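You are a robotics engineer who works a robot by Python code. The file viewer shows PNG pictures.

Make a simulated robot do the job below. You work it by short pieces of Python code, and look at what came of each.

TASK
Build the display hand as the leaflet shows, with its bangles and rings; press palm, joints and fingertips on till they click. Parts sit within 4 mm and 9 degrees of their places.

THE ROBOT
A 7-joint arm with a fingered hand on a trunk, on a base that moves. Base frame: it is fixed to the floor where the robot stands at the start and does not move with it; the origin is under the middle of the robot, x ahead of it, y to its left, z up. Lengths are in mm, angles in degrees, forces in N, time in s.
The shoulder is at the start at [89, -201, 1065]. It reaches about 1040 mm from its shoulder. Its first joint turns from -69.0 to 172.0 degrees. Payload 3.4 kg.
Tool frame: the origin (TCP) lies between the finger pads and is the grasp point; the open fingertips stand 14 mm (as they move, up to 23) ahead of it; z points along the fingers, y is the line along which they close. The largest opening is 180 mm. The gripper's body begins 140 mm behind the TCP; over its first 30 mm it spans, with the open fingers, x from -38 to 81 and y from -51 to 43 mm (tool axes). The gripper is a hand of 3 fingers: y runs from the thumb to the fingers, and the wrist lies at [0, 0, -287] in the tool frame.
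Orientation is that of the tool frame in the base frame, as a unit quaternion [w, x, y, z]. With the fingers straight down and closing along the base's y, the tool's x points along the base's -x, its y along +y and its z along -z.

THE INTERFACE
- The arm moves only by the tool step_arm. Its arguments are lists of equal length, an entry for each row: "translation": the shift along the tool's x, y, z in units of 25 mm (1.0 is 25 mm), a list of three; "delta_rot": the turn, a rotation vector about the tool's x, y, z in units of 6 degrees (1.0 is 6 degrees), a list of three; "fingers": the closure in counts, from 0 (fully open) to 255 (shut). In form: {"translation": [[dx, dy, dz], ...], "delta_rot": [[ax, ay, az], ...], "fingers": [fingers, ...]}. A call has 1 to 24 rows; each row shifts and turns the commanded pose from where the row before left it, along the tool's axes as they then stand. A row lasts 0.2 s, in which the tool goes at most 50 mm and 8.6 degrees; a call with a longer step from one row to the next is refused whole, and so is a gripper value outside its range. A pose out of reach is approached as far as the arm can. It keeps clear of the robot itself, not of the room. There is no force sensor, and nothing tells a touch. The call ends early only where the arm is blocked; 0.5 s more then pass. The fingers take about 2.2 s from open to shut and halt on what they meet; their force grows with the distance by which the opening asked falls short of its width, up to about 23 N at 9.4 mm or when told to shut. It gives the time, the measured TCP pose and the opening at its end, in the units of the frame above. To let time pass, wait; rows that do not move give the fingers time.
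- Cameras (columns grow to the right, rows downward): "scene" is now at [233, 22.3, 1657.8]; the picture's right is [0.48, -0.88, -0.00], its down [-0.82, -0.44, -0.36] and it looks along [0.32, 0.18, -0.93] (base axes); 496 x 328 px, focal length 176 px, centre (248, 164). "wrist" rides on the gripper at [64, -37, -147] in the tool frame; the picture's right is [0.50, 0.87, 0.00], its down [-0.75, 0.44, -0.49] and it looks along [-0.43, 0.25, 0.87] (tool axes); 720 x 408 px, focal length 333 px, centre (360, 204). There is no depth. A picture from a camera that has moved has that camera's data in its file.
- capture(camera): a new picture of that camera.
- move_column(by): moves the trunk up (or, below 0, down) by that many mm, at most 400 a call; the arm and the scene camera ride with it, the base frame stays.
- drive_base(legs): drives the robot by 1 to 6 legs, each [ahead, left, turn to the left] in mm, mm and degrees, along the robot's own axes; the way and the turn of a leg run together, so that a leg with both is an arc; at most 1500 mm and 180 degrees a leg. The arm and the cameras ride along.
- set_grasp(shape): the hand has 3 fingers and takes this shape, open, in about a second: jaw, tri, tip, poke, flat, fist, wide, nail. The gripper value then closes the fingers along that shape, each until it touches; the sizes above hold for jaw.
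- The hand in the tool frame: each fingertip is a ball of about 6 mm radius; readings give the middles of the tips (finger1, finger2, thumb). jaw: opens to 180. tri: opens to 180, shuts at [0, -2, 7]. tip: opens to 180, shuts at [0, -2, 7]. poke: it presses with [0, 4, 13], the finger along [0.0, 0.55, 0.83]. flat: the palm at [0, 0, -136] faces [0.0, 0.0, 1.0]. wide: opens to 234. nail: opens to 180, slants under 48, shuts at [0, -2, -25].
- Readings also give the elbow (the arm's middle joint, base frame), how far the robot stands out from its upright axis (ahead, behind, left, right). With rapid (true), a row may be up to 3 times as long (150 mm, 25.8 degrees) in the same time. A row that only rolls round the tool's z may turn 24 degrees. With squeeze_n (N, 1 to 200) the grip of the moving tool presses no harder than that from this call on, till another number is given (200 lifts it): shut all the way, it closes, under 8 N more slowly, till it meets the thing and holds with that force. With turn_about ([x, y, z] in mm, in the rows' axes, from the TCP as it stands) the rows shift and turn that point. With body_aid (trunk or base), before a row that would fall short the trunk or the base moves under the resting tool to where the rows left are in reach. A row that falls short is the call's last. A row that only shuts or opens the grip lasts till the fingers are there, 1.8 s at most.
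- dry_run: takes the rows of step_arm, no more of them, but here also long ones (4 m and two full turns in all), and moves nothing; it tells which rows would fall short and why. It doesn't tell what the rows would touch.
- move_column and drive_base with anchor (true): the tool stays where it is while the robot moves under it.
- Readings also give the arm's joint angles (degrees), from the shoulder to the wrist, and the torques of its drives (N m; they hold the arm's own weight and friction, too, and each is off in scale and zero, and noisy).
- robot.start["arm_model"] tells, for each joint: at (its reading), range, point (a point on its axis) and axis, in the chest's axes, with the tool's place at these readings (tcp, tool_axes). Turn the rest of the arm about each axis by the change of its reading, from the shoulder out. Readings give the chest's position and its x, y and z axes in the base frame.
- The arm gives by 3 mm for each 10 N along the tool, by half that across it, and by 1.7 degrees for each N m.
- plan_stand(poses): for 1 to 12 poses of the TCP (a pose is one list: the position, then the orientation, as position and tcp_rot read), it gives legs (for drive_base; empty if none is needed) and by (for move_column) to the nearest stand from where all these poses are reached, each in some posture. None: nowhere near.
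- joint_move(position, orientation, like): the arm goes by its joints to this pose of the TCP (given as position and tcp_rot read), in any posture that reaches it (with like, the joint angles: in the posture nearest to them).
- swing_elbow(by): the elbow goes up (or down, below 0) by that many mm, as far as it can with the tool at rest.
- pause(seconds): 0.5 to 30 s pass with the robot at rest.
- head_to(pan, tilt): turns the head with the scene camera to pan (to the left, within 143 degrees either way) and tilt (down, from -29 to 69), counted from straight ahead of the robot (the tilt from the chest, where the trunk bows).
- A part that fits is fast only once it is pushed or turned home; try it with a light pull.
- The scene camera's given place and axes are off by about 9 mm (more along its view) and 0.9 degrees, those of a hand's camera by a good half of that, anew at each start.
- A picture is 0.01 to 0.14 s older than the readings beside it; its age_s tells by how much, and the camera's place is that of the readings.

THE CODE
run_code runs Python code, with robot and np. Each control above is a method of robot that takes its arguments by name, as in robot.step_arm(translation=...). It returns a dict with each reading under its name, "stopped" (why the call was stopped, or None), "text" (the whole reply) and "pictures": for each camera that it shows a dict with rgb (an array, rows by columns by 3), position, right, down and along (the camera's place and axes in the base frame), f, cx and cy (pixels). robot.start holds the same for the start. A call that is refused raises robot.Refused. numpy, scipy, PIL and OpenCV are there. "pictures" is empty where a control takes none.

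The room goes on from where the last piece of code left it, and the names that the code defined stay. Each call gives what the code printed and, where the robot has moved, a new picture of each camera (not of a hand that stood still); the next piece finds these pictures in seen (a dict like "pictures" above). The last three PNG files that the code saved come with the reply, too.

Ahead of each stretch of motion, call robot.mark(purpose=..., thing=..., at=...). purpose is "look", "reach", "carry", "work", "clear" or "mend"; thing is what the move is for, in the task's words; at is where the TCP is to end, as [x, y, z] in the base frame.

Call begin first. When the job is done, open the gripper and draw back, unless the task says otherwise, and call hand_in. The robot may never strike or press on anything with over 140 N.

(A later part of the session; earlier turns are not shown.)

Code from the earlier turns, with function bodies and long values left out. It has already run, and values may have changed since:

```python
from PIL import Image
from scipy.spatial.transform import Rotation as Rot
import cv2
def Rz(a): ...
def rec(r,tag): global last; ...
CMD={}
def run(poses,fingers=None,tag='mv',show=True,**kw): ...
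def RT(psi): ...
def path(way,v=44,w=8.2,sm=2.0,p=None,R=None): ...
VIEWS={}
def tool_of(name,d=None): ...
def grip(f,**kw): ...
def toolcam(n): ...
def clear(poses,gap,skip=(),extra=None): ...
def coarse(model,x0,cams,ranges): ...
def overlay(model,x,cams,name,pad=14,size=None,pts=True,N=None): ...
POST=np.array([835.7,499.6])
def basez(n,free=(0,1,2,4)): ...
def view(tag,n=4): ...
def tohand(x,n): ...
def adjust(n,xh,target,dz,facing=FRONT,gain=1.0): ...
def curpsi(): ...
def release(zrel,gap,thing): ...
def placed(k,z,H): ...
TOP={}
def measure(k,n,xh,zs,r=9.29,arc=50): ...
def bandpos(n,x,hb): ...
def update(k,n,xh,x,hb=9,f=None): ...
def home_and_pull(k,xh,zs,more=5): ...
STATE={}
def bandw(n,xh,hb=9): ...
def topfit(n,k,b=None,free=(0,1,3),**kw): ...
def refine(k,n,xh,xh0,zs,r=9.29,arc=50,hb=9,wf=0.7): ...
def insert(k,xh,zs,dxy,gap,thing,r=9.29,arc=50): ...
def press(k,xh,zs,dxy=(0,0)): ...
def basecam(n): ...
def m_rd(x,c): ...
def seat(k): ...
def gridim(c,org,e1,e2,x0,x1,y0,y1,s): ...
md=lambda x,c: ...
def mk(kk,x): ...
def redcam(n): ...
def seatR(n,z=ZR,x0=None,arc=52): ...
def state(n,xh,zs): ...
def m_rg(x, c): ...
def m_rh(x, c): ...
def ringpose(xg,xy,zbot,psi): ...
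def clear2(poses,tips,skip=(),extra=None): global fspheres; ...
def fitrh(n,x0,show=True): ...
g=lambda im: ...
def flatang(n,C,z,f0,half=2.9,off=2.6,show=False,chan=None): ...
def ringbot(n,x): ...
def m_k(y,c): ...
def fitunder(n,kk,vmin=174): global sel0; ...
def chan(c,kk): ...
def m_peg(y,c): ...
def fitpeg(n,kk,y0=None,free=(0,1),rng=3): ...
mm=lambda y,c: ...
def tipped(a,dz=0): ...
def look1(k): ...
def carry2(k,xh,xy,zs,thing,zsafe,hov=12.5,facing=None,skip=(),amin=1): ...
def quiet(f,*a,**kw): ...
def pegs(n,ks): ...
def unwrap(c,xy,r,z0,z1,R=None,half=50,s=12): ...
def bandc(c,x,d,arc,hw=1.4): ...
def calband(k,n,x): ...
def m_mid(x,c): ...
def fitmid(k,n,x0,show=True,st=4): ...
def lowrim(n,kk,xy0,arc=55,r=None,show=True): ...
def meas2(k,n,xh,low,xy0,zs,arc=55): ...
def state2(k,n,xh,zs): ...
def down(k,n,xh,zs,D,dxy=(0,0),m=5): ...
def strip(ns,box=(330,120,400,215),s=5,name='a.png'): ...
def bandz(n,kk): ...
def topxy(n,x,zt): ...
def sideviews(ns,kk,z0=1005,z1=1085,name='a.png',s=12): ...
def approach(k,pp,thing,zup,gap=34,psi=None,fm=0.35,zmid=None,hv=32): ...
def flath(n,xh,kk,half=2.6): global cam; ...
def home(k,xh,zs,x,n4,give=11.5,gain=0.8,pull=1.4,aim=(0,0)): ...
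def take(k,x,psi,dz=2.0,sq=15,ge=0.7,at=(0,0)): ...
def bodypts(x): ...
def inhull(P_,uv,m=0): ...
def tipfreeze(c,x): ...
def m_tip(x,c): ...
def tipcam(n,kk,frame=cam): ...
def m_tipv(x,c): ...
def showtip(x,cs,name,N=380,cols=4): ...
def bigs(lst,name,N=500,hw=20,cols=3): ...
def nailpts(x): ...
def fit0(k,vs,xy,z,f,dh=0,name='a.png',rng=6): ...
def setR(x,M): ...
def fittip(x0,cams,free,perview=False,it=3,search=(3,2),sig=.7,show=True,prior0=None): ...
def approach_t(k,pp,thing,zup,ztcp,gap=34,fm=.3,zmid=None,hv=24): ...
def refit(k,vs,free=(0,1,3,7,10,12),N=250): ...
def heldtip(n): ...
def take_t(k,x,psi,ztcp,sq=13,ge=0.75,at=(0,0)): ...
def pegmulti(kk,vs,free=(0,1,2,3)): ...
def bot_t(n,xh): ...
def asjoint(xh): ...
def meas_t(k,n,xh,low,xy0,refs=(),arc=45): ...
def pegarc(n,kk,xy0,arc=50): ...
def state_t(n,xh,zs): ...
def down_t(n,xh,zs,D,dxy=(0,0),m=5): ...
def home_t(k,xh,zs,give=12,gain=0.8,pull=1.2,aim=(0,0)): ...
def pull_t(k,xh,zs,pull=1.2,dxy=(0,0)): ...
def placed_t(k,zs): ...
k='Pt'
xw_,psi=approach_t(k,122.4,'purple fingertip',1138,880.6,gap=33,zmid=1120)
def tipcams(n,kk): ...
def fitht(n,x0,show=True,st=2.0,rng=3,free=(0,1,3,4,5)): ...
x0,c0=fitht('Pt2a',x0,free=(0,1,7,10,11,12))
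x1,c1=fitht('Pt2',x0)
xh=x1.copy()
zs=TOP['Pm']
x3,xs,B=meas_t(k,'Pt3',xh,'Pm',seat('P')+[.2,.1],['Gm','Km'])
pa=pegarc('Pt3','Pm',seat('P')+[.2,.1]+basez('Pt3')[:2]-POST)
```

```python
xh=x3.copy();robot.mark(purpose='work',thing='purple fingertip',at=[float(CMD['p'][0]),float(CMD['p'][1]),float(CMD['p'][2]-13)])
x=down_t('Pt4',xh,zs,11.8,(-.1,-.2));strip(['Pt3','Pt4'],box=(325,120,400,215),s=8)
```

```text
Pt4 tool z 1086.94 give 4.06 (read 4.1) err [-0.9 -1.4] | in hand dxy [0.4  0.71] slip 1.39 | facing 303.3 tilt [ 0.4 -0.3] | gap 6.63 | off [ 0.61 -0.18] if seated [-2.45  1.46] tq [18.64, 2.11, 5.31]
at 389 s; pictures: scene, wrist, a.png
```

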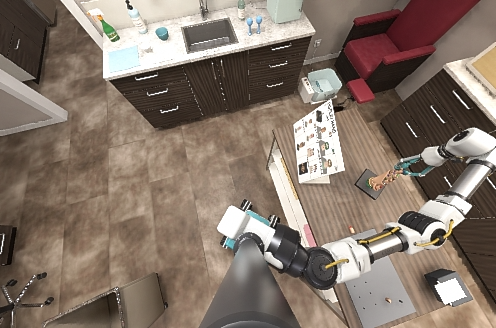

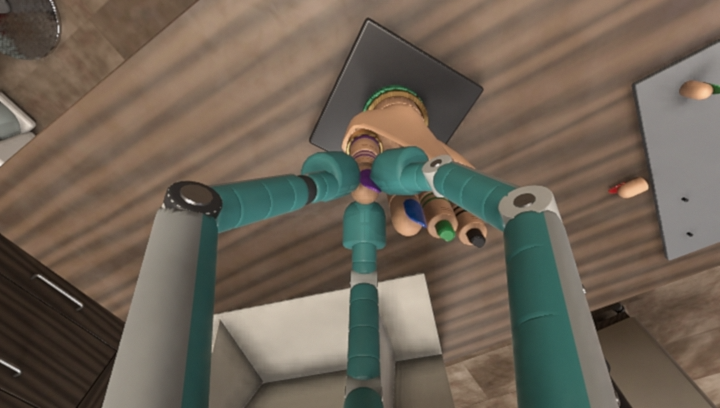

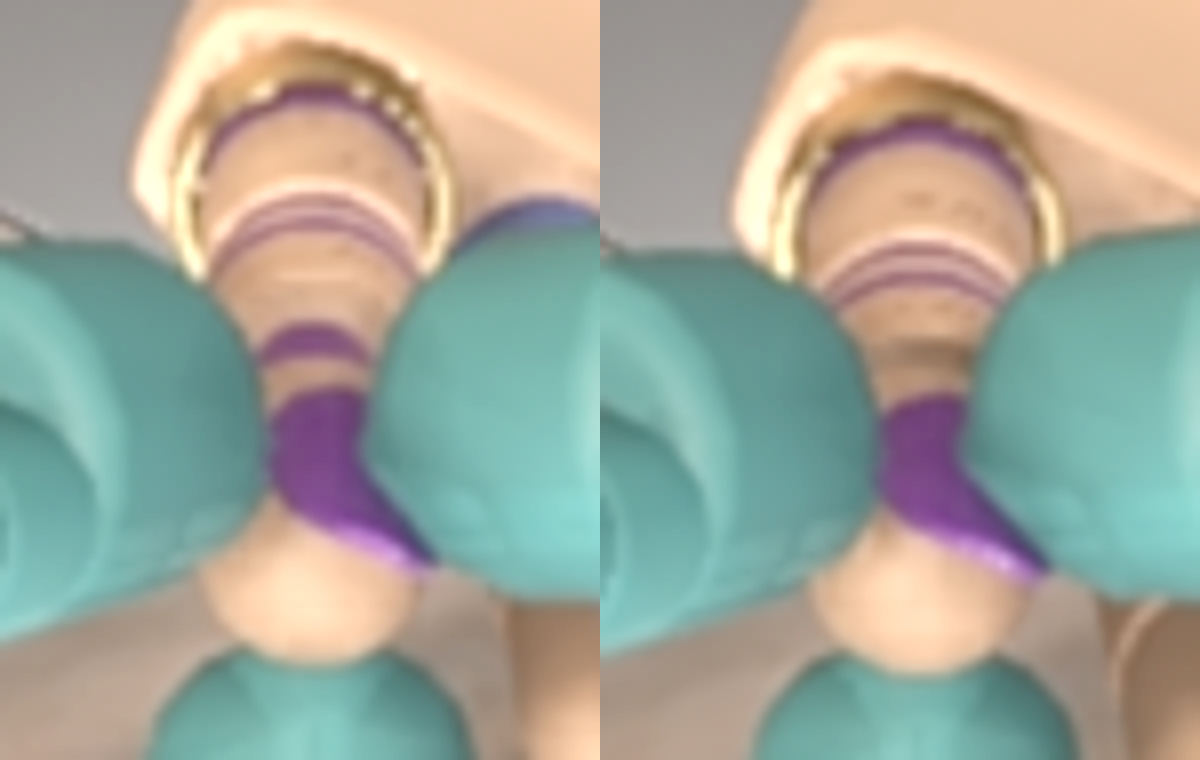

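```python
z4=STATE['zt'];x=home_t(k,xh,zs,give=11.5,gain=0.4)
if z4-STATE['zt']>5 and STATE['give']>8:z,x=pull_t(k,xh,zs)
sideviews([n for n in['Pt3','Pt4','Pt5','Pt6'] if n in VIEWS],'P',1010,1095,s=11)
```

```text
Pt5 tool z 1080.01 give 12.61 (read 12.7) err [-2.  -1.4] | in hand dxy [1.07 1.01] slip 2.81 | facing 303.8 tilt [-1.6  0.2] | gap 1.12 | off [-1.08  0.55] if seated [-1.59  0.84] tq [9.64, -0.71, 0.72]
Pt6 tool z 1082.24 give -0.93 (read -1.0) err [-0.7 -2.7] | in hand dxy [0.53 0.48] slip 1.39 | facing 303.7 tilt [ 0.6 -0.3] | gap 1.93 | off [ 0.72 -0.15] if seated [-0.17  0.31] tq [23.59, 4.49, 7.47]
neutral 1081.72
at 392 s; pictures: scene, wrist, a.png
```

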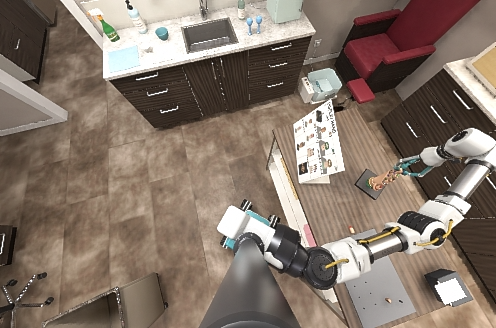

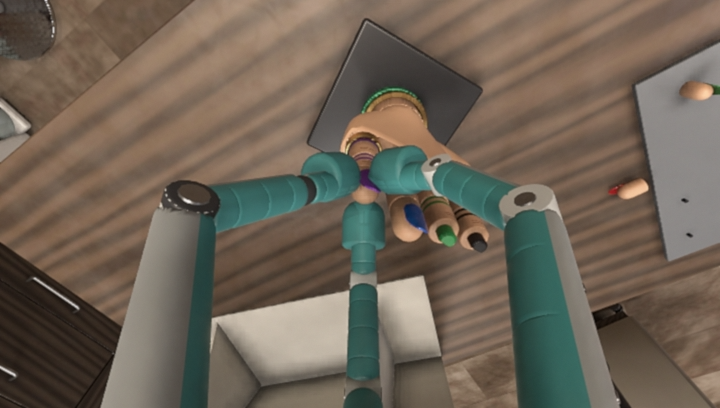

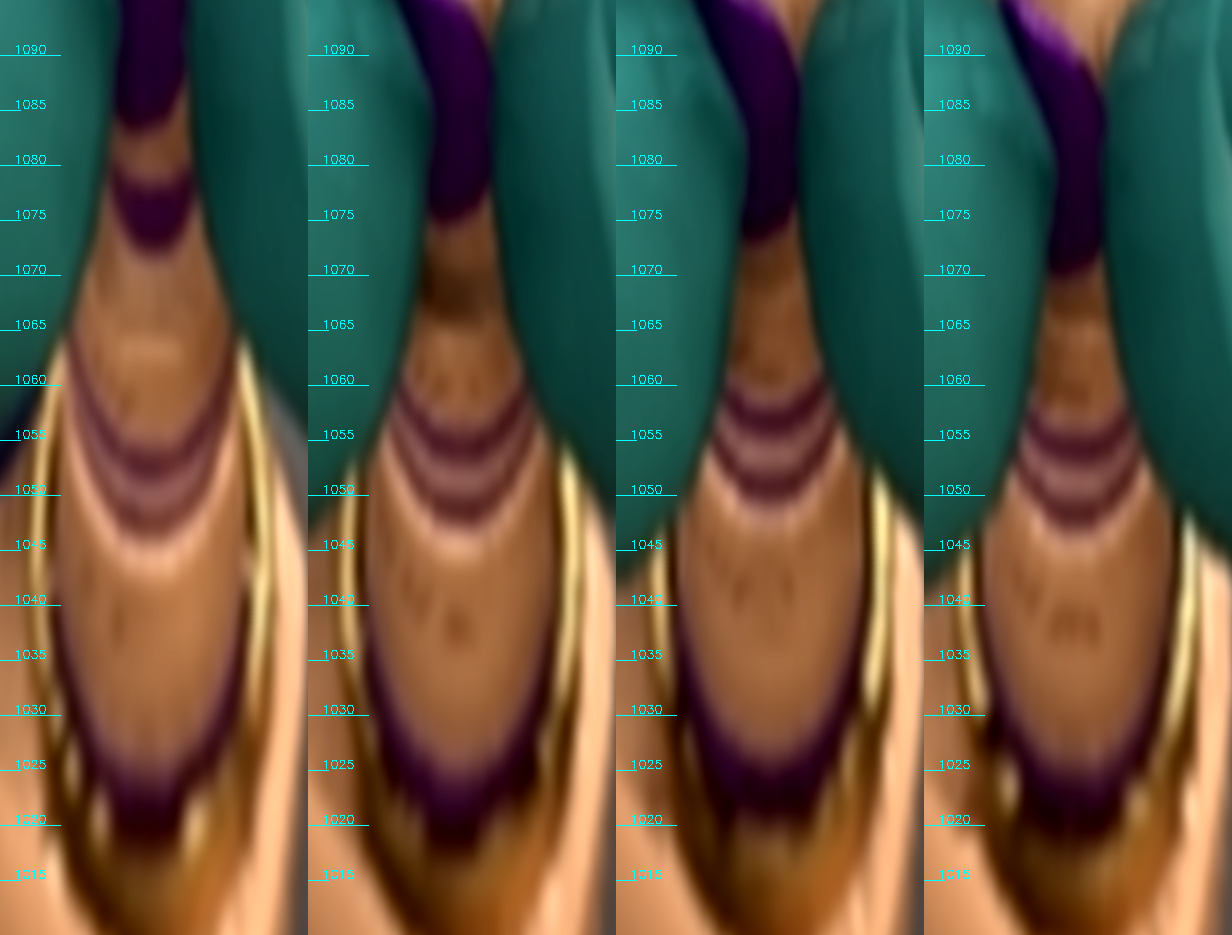

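```python
release(z+.4,33,'purple fingertip');placed_t('Pt',1063);view('Pt7',n=12)
k='Gt';xw_,psi=approach_t(k,62.4,'green fingertip',1140,889.5,gap=33,zmid=1120,fm=.35)
```

```text
psi 36.2 18 every row is in reach [((7.2, 0), 'Bt'), ((7.6, 0), 'Pt'), ((9.6, 0), 'Bm')] [((74.0, 0), 'Rt'), ((98.5, 0), 'pins'), ((168.8, 0), 'palm')]
t 398.5 pos [706.7, 213.1, 913.9] err [ 0.91 -2.2   0.4 ] ang [-0.07  0.22  0.09] gap 33.1 q [46.3, 103.3, -73.5, 94.3, -82.3, 62.7, 91.3] chest [61.8, 403.6, 1317.2]
fit [706.36, 215.36, 869.0, 276.28, 0.0, 0.0, 8.08, 14.71, 10.75, 7.93, 19.61, 6.42, 11.14, 0.7, 10.64] sd [0.06, 0.05, 0.87] n ['88/92'] mad 0.14
prior [705.79 215.3  869.   276.17] err [ 0.7  -2.34  0.65]
at 399 s; pictures: scene, wrist, a.png
```

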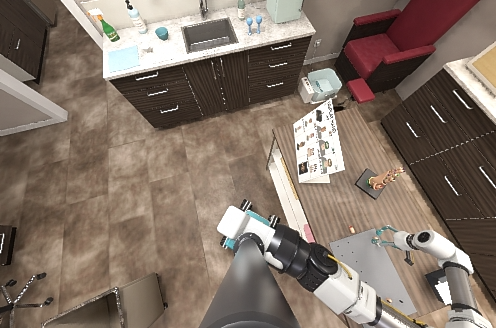

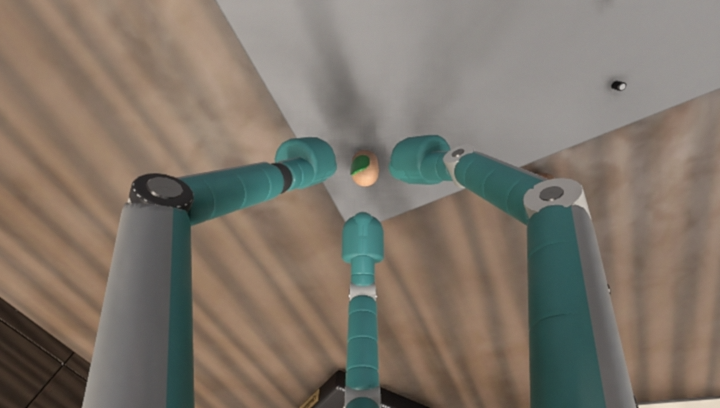

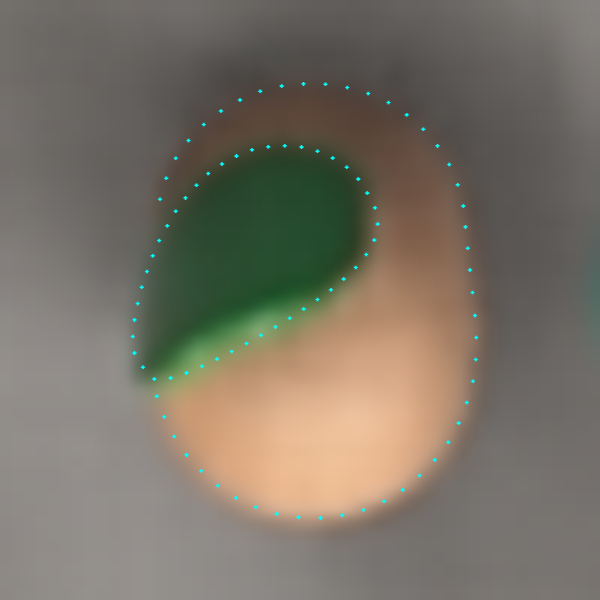

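```python
def take_t(k,x,psi,ztcp,sq=13,ge=0.75,at=(0,0)):
    err=tool_of(k+'1')[0]-CMD['p']
    t=np.r_[x[:2]-ge*err[:2],ztcp-0.3*err[2]]-Rz(psi)@np.r_[at,0]
    r=run(path([(t,RT(psi))],v=10),show=False);view(k+'2a',n=8);r=grip(255,squeeze_n=sq);view(k+'2',n=12)
    zt=0.6*tool_of(k+'2a')[0][2]+0.4*(CMD['p'][2]+0.5);xh=tohand(x,k+'2a');print('was at',xh[:4]);xh[2]=x[2]-zt;xh[4:6]=0
    x0,c0=fitht(k+'2a',xh,free=(0,1,7,10,11,12));xh,cc=fitht(k+'2',x0)
    Image.fromarray(np.hstack([overlay(m_tip,a,[{**b,'rgb':g(b['rgb'])}],None,size=28,N=700) for a,b in[(x0,c0),(xh,cc)]])).save('a.png');return xh
xh=take_t(k,xw_,psi,889.5,at=(.3,-.6))
```

```text
t 401.4 pos [704.7, 215.1, 889.5] err [-0.53 -2.32  0.2 ] ang [-0.07  0.22  0.09] gap 13.0 q [45.0, 101.6, -75.1, 93.4, -83.0, 59.8, 91.9] chest [61.8, 403.6, 1317.2]
tips [[11.5, 6.0, 6.4], [-9.0, 7.1, 6.6], [0.4, -13.0, 7.0]]
was at [   1.09   -1.07  -20.37 -120.  ]
fit [1.46, -0.74, -20.55, -120.0, 0.0, 0.0, 8.08, 14.96, 10.75, 7.93, 19.52, 6.01, 10.66, 0.7, 10.64] sd [0.09, 0.07, 0.22, 0.27, 0.14, 0.2] n ['48/48', '42/44'] mad 0.11
fit [-0.34, -0.19, -20.55, -117.9, 0.75, -0.08, 8.08, 14.96, 10.75, 7.93, 19.52, 6.01, 10.66, 0.7, 10.64] sd [0.16, 0.2, 0.88, 0.54, 0.62] n ['26/48', '29/44'] mad 0.09
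at 401 s; pictures: scene, wrist, a.png
```

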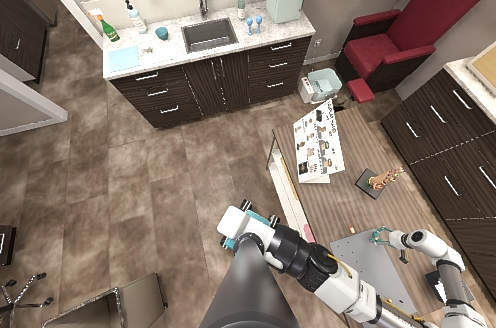

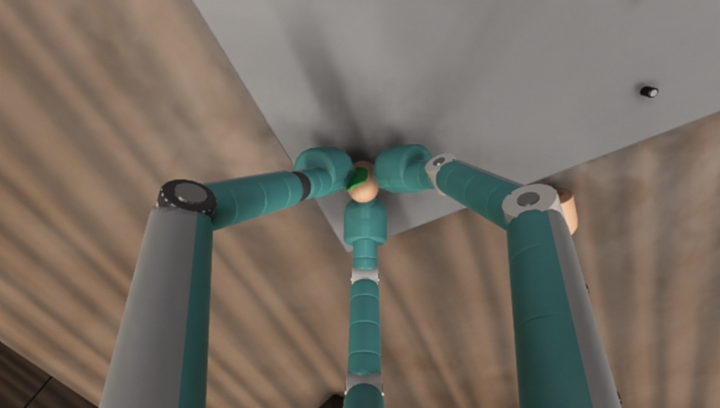

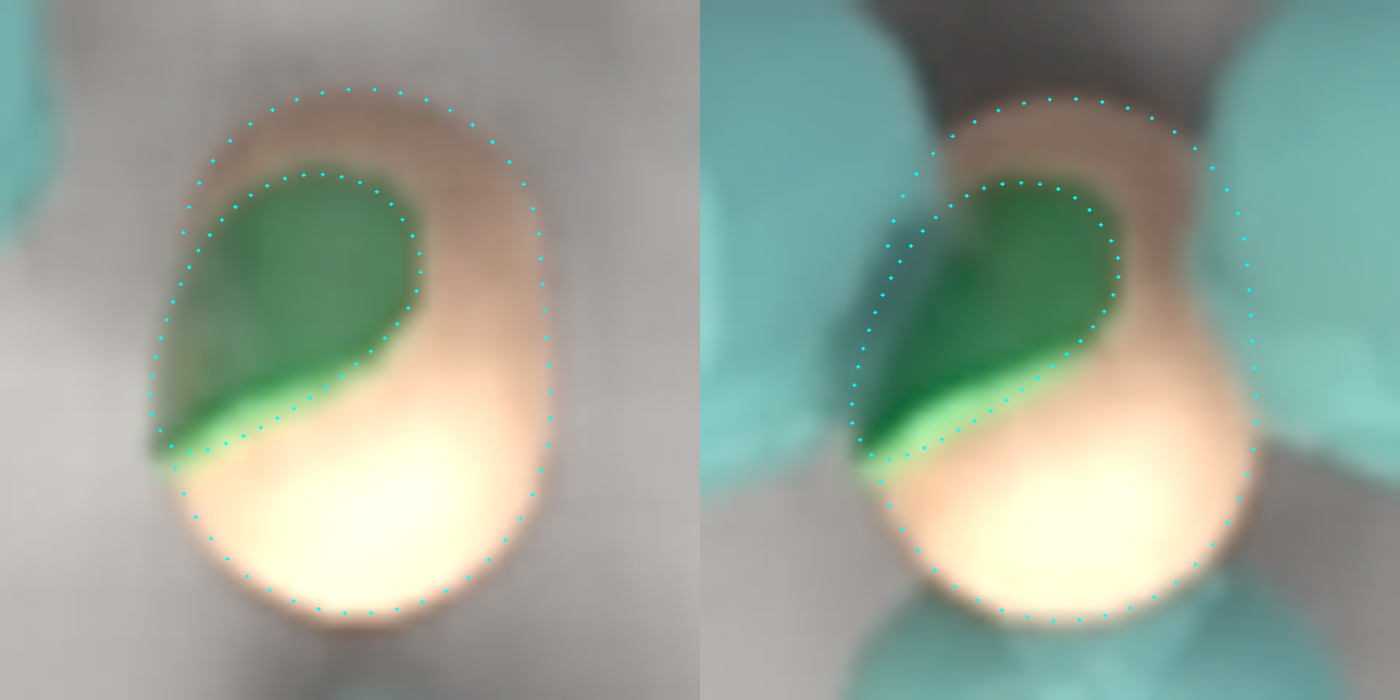

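```python
TOP['Gm']=1081.7;zs=TOP['Gm'];xh[4:6]*=.6
carry2(k,asjoint(xh),seat('G')+[0.2,2.3],zs,'green fingertip',1112,hov=13,facing=303,skip=['Gm'],amin=2.5)
x3,xs,B=meas_t(k,'Gt3',xh,'Gm',seat('G')+[0,.4],['Rb']);pa=pegarc('Gt3','Gm',seat('G')+[0,.4]+basez('Gt3')[:2]-POST);print(pa,pa[:2]-B[:2])
```

```text
psi 60.9 16 every row is in reach [((4.6, 59), 'Bt'), ((16.3, 59), 'Bm'), ((22.4, 59), 'Km')] [((1.2, 0), 'Bt'), ((9.2, 0), 'Km'), ((10.8, 0), 'Bm')]
t 405.7 pos [825.1, 495.0, 1115.9] err [-0.49 -0.93  0.66] ang [ 0.1  -0.26 -0.13] gap 14.7 q [80.1, 57.7, -53.8, 60.3, -110.3, 109.9, 73.1] chest [61.8, 405.4, 1317.4]
fit [-0.39, -1.27, -20.55, -120.2, 0.67, -0.28, 8.08, 14.96, 10.75, 7.93, 19.52, 6.01, 10.66, 0.7, 10.64] sd [0.18, 0.21, 0.88, 0.65, 0.72] n ['27/48', '29/44'] mad 0.11
bottom [ 826.38  493.27 1096.09] facing 300.5 tilt [-0.2 -0.4] | rim [825.55 492.09] by base [825.52 492.75] | offset [-0.83 -1.18] [-0.86 -0.52] gap 14.4 | base [-0.01 -0.79  0.35] err [-0.4 -1.6  1.4] {'Rb': array([-0.69, -0.11])}
[ 825.37  492.79 1081.7 ] [-1.01 -0.48]
at 406 s; pictures: scene, wrist, a.png
```

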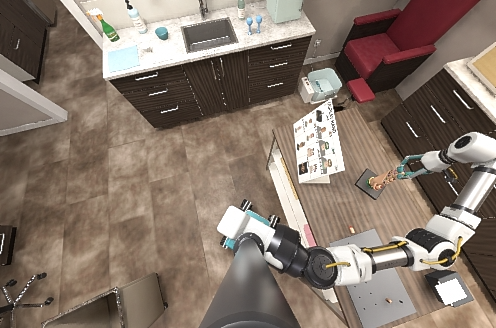

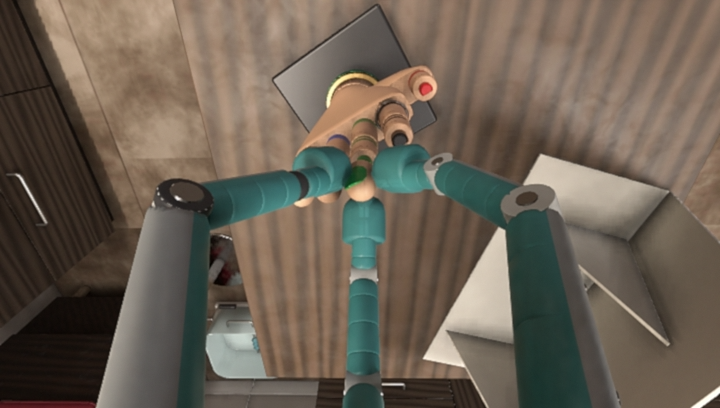

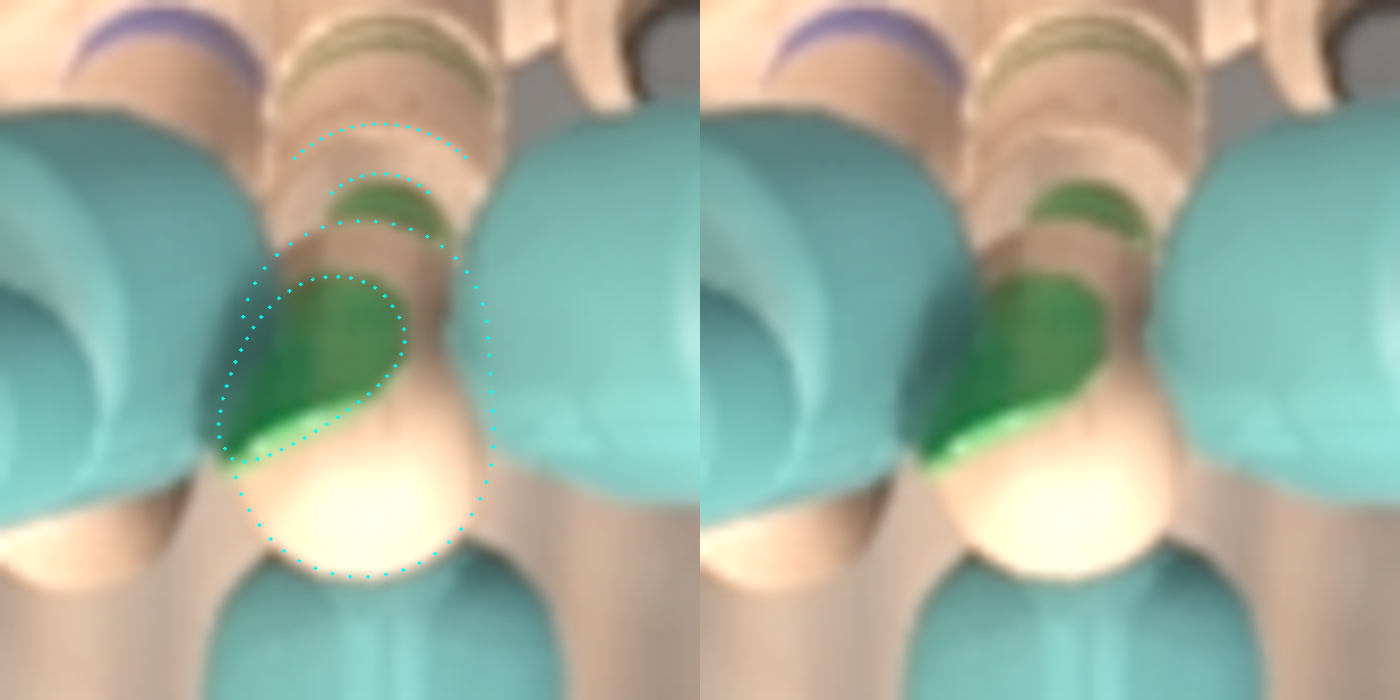

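```python
xh=x3.copy()
B_,f_,tl_=bot_t('Gt3',xh);print(B_,f_,tl_)
pn,Rn=adjust('Gt3',asjoint(xh),B_[:2]+[-1.0,-.7],-11.5,facing=302.5)
print(pn-CMD['p'],np.round(Rn,3))
```

```text
[ 826.38  493.27 1096.09] 300.51268721661023 [-0.2  -0.37]
[ -0.97  -0.6  -11.5 ] [[-0.46 -0.89  0.  ]
 [-0.89  0.46 -0.01]
 [ 0.01 -0.01 -1.  ]]
at 406 s; pictures: none, as the robot has not moved
```

```python
robot.mark(purpose='work',thing='green fingertip',at=[float(pn[0]),float(pn[1]),float(pn[2]-14)])
p0=CMD['p'].copy();R0=CMD['R'].copy()
ps=[]
for a in np.linspace(0,1,6)[1:]:
    b=min(1,2*a);Rr=R0@Rot.from_rotvec(Rot.from_matrix(R0.T@Rn).as_rotvec()*b).as_matrix()
    ps.append((np.r_[p0[:2]+(pn-p0)[:2]*b,p0[2]+(pn[2]-p0[2])*a],Rr))
run(ps,show=False);view('Gt4',n=12);x=state_t('Gt4',xh,zs);z4=STATE['zt']
strip(['Gt3','Gt4'])
```

```text
Gt4 tool z 1107.03 give 3.29 (read 4.4) err [ 0.6 -2. ] | in hand dxy [ 0.24 -0.33] slip 0.08 | facing 301.3 tilt [ 0.7 -1.1] | gap 4.87 | off [ 0.08 -0.14] if seated [0.03 2.2 ] tq [17.41, 4.4, 7.41]
at 407 s; pictures: scene, wrist, a.png
```

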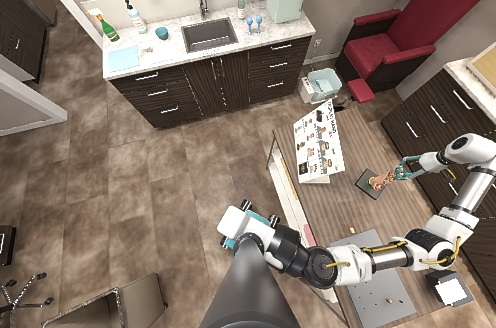

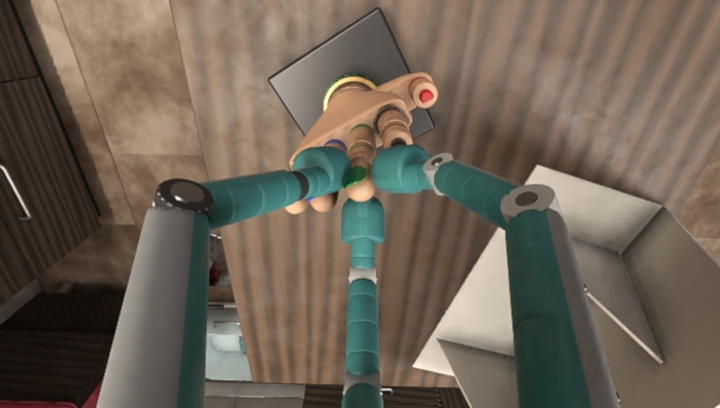

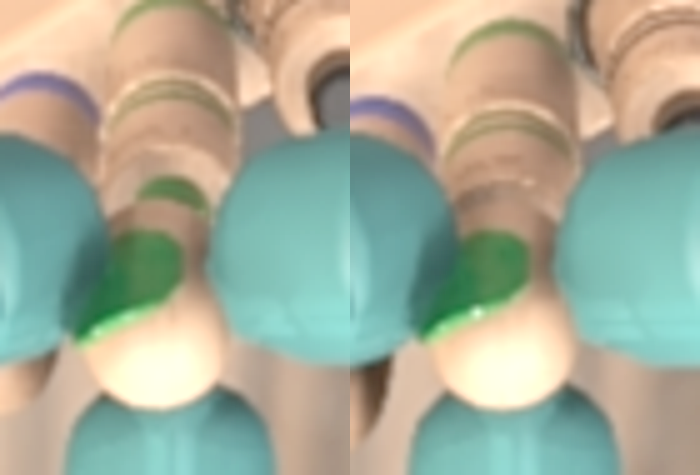

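```python
x=home_t(k,xh,zs,give=11.5,gain=0.4);print('travel',z4-STATE['zt']);strip(['Gt3','Gt4','Gt5'])
```

```text
Gt5 tool z 1099.25 give 9.98 (read 10.8) err [-0.6 -1.3] | in hand dxy [ 0.93 -0.27] slip 1.35 | facing 301.0 tilt [ 0.9 -0.9] | gap -1.65 | off [-0.36  0.3 ] if seated [-0.35 -0.51] tq [9.82, 3.54, 2.15]
travel 7.786493165608135
at 409 s; pictures: scene, wrist, a.png
```

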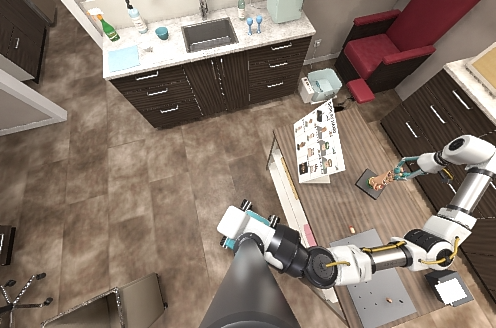

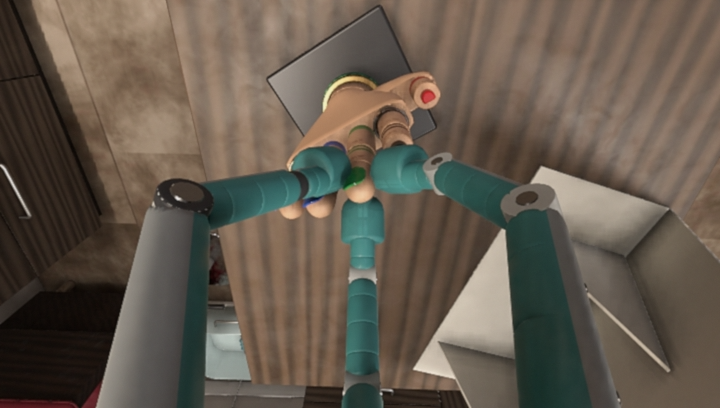

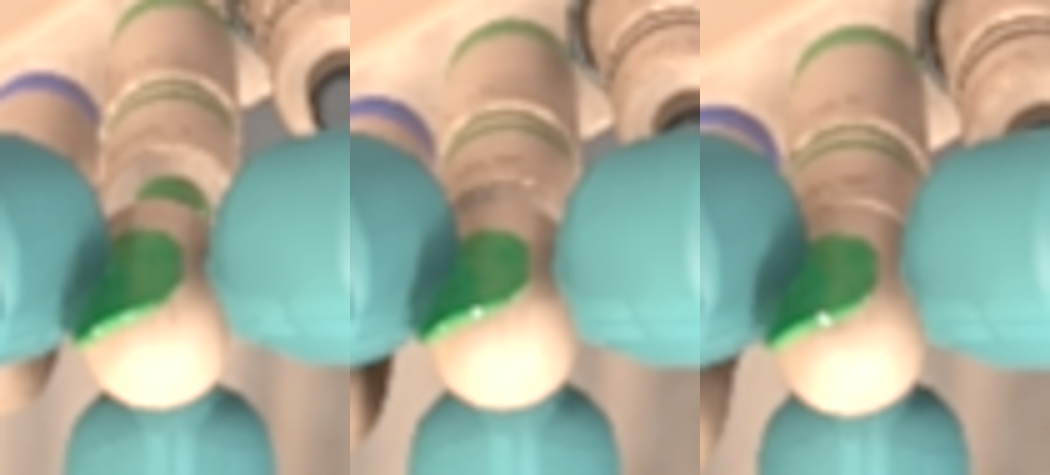

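```python
z,x=pull_t(k,xh,zs); sideviews(['Gt3','Gt4','Gt5','Gt6'],'G',1010,1112,s=10)
```

```text
Gt6 tool z 1101.36 give -0.68 (read -0.0) err [ 0.  -2.1] | in hand dxy [ 0.08 -0.82] slip -0.69 | facing 302.7 tilt [-0.1 -1.4] | gap -1.58 | off [ 0.4  -0.65] if seated [ 0.42 -1.41] tq [20.27, 6.4, 10.08]
neutral 1100.59
at 410 s; pictures: scene, wrist, a.png
```

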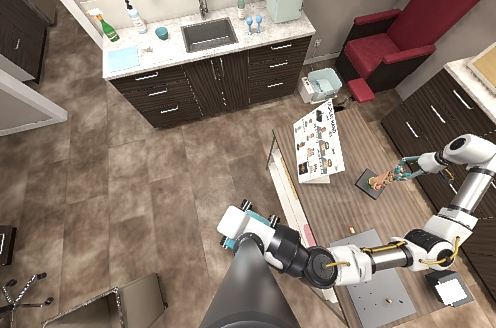

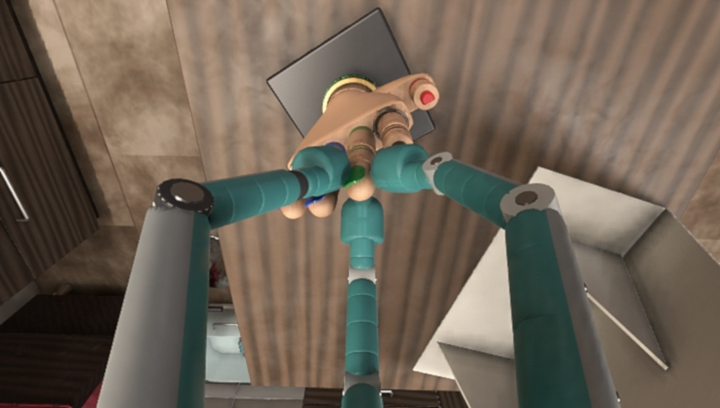

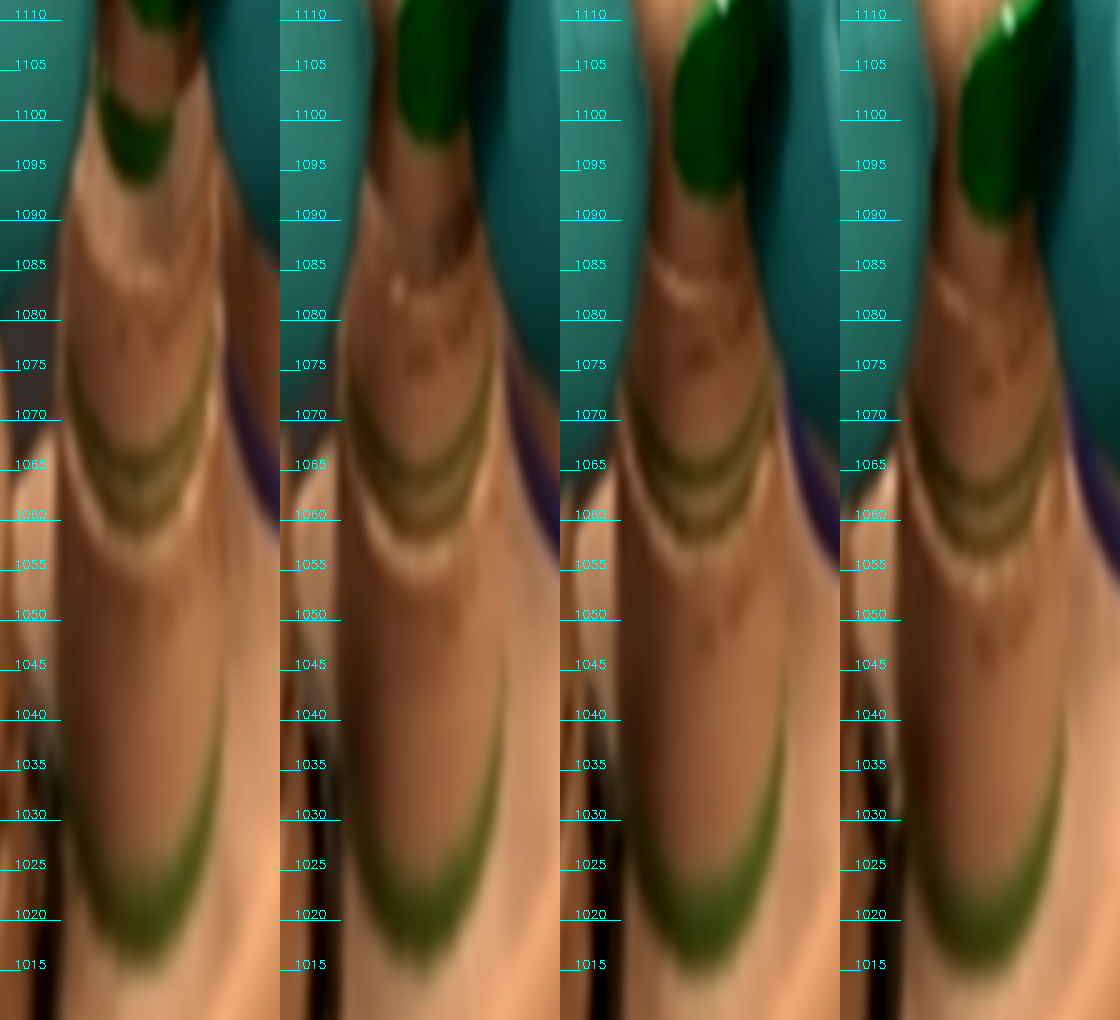

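```python
release(z+.3,33,'green fingertip');placed_t('Gt',1081.3);print(last['finger_gap'],last['position'],clear([(CMD['p'],CMD['R'])],33))
k='Kt';xw_,psi=approach_t(k,62.4,'black fingertip',1150,889,gap=33,zmid=1125)
```

```text
32.8 [824.2, 492.7, 1102.2] [((4.0, 0), 'Bt'), ((7.5, 0), 'Km'), ((7.6, 0), 'Gt')]
psi -44.2 21 every row is in reach [((4.0, 0), 'Bt'), ((7.6, 1), 'Gt'), ((10.9, 81), 'Kt')] [((17.0, 0), 'pins'), ((166.2, 0), 'cal'), ((265.1, 0), 'Rt')]
t 417.2 pos [632.9, -57.5, 912.7] err [-0.92 -1.46 -0.3 ] ang [-0.26 -0.02  0.18] gap 32.2 q [72.4, 127.0, -106.8, 85.3, -75.3, 60.2, 133.8] chest [60.3, 401.3, 1319.2]
fit [633.83, -56.12, 869.0, 197.06, 0.0, 0.0, 8.08, 13.84, 10.75, 7.93, 18.65, 6.42, 11.36, 0.7, 10.64] sd [0.05, 0.06, 0.78] n ['90/92'] mad 0.12
prior [633.82 -56.04 869.   195.77] err [-0.35 -2.16 -0.36]
at 417 s; pictures: scene, wrist, a.png
```

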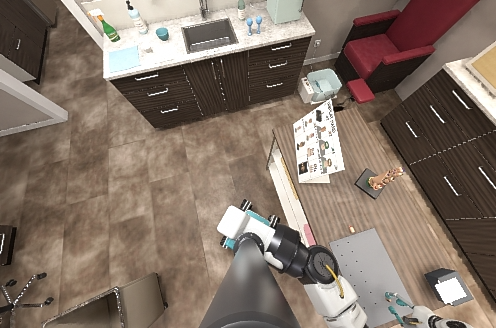

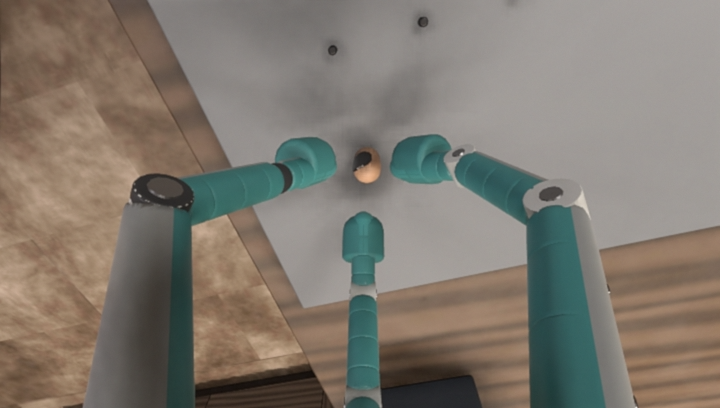

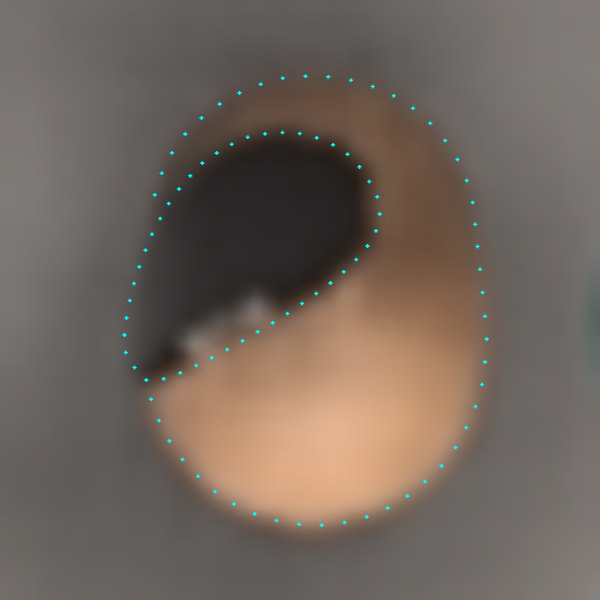

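```python
xh=take_t(k,xw_,psi,889,at=(.3,-.6));print(last['fingertips'],last['finger_gap'])
```

```text
t 419.8 pos [634.1, -55.6, 889.9] err [-0.19 -1.74  0.79] ang [-0.26 -0.02  0.18] gap 13.1 q [74.5, 125.5, -110.4, 84.5, -76.1, 58.0, 134.3] chest [61.1, 400.4, 1319.1]
tips [[8.7, 4.7, 6.8], [-10.1, 6.2, 7.1], [-0.1, -13.4, 6.7]]
was at [   0.22   -0.68  -20.49 -118.88]
fit [1.59, -0.13, -20.54, -118.88, 0.0, 0.0, 8.08, 13.76, 10.75, 7.93, 18.08, 5.57, 9.29, 0.7, 10.64] sd [0.14, 0.09, 0.29, 0.4, 0.16, 0.3] n ['49/50', '36/44'] mad 0.13
fit [1.61, -1.15, -20.54, -118.44, -0.68, 0.14, 8.08, 13.76, 10.75, 7.93, 18.08, 5.57, 9.29, 0.7, 10.64] sd [0.2, 0.26, 0.99, 0.82, 0.84] n ['25/50', '28/44'] mad 0.08
[[8.7, 4.7, 6.8], [-10.1, 6.2, 7.1], [-0.1, -13.4, 6.7]] 13.1
at 420 s; pictures: scene, wrist, a.png
```

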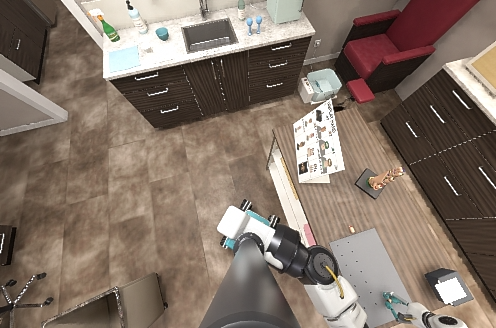

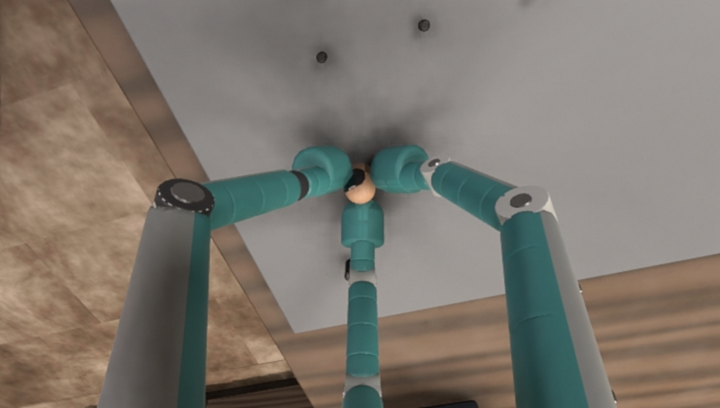

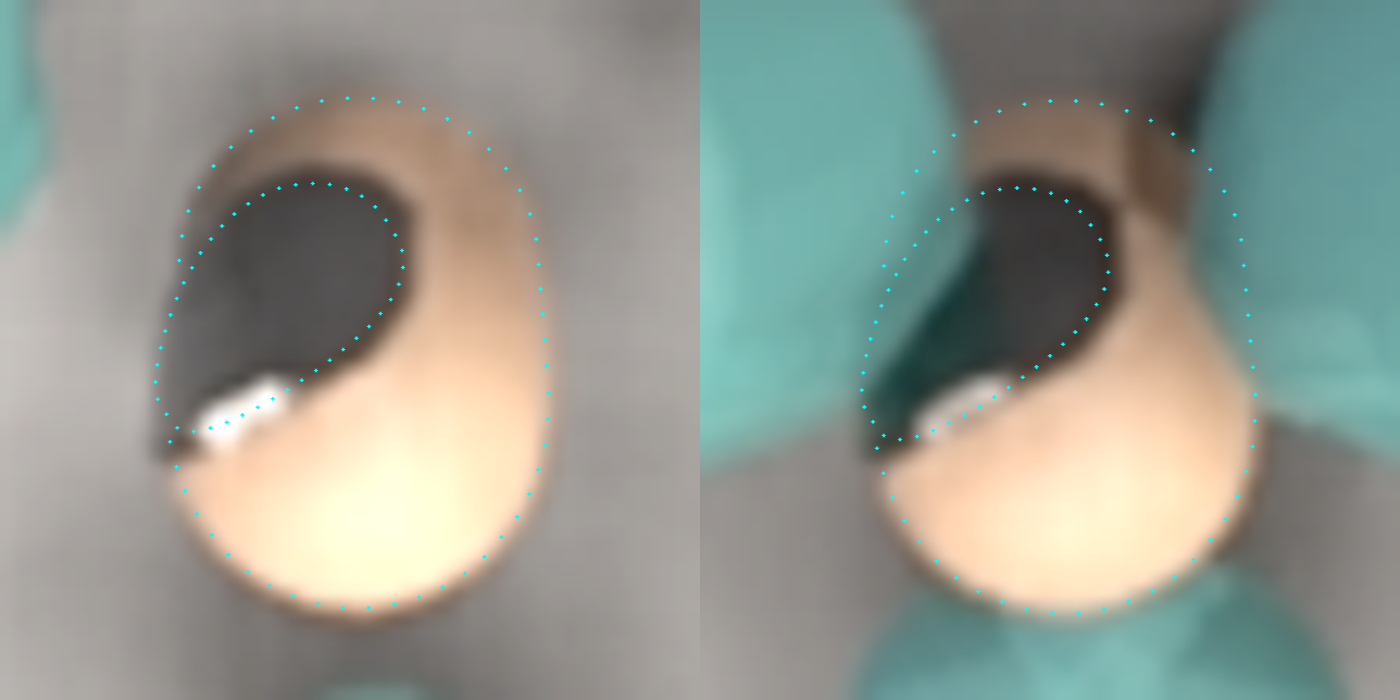

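```python
def fitK(n,x0,free=(0,1,3,4,5),st=2.0):
    c=tipcam(n,'Kt',toolcam);x1=x0.copy()
    x,cs=fittip(x0,[c],free,search=(1.5,1.25),prior0=lambda x:np.r_[np.repeat(x[4:6]*.3/st/2,4),(x[6:15]-x1[6:15])*.3],it=3);return x,cs[0]
xa=xh.copy();xa[:2]=[1.59,-.13];xa[4:6]=0;xa[10:13]=[18.65,6.42,11.36]
xa,ca=fitK('Kt2a',xa,(0,1,3,7,10,11,12));xb=xa.copy();xb[1]-=1;xb,cb=fitK('Kt2',xb)
Image.fromarray(np.hstack([overlay(m_tip,a,[{**b,'rgb':g(b['rgb'])}],None,size=28,N=700) for a,b in[(xa,ca),(xb,cb)]])).save('a.png')
```

```text
fit [1.6, -0.14, -20.54, -118.81, 0.0, 0.0, 8.08, 13.77, 10.75, 7.93, 18.25, 6.27, 11.43, 0.7, 10.64] sd [0.14, 0.08, 1.03, 0.29, 0.37, 0.18, 0.24] n ['90/91'] mad 0.11
fit [1.55, -0.88, -20.54, -119.68, 0.44, 0.58, 8.08, 13.77, 10.75, 7.93, 18.25, 6.27, 11.43, 0.7, 10.64] sd [0.22, 0.25, 0.87, 0.75, 0.87] n ['49/91'] mad 0.06
at 420 s; pictures: a.png
```

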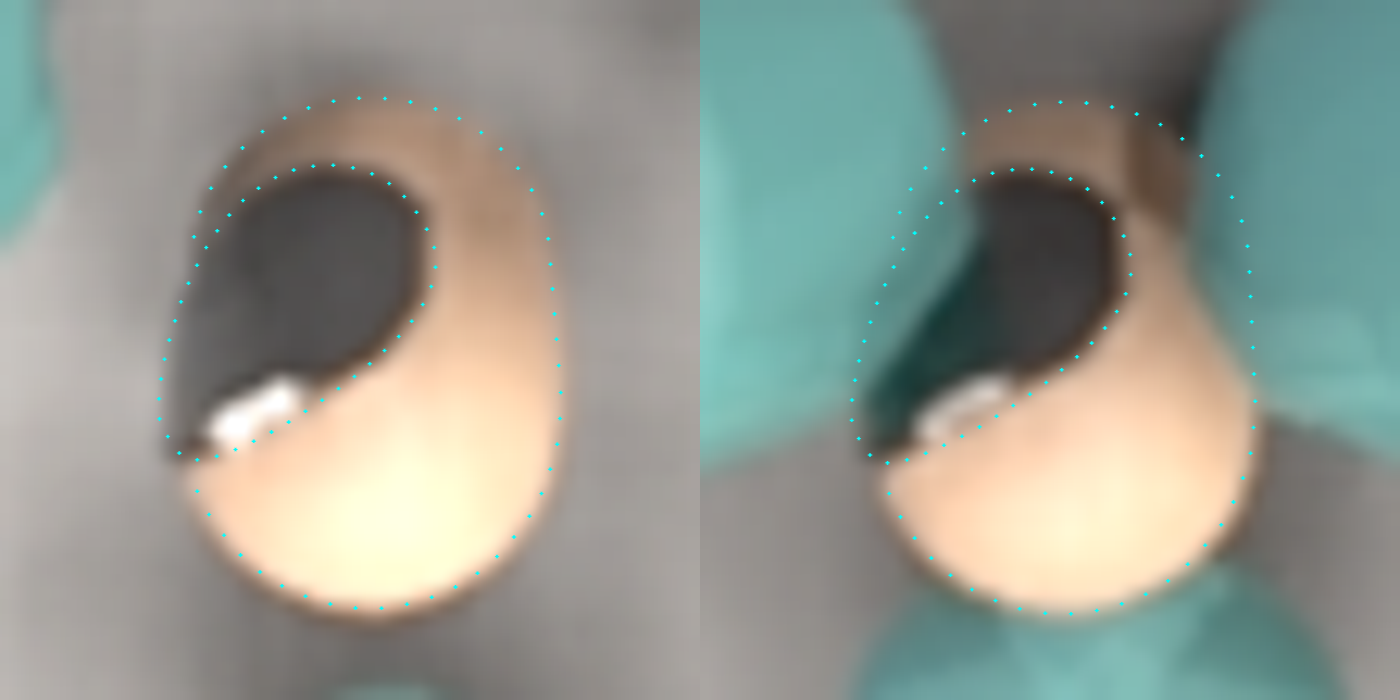

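```python
tipcams0=tipcams
def tipcams(n,kk):
    if kk[0]!='K':return tipcams0(n,kk)
    c=heldtip(n);return [{**c,'part':'b'},{**c,'part':'n'}]
xh=xb.copy();TOP['Km']=1072.0;zs=TOP['Km']
r=carry2(k,asjoint(xh),seat('K')+[-.7,1.5],zs,'black fingertip',1112,hov=13.5,facing=302,skip=['Km'],amin=0.5)
x3,xs,B=meas_t(k,'Kt3',xh,'Km',seat('K')+[-.8,-.3],[])
```

```text
psi 61.7 22 every row is in reach [((3.8, 82), 'Gt'), ((11.3, 83), 'Gm'), ((24.3, 83), 'Bt')] [((3.8, 0), 'Gt'), ((7.8, 0), 'Gm'), ((19.9, 0), 'Kb')]
t 425.4 pos [803.2, 478.5, 1108.2] err [ 0.51 -2.15  2.19] ang [ 0.21  0.03 -0.24] gap 14.1 q [77.3, 62.7, -54.6, 68.3, -105.6, 108.4, 76.3] chest [61.5, 405.4, 1317.1]
fit [1.51, -1.06, -20.54, -119.99, 0.64, 3.79, 8.08, 13.77, 10.75, 7.93, 18.25, 6.27, 11.43, 0.7, 10.64] sd [0.28, 0.33, 0.98, 0.99, 1.19] n ['20/46', '28/44'] mad 0.14
bottom [ 805.13  479.91 1087.62] facing 301.5 tilt [1.7 2.5] | rim [806.39 480.14] by base [805.33 479.98] | offset [1.26 0.23] [0.21 0.07] gap 15.6 | base [1.   0.08 1.16] err [ 0.6 -1.7  2.1] {}
at 425 s; pictures: scene, wrist, a.png
```

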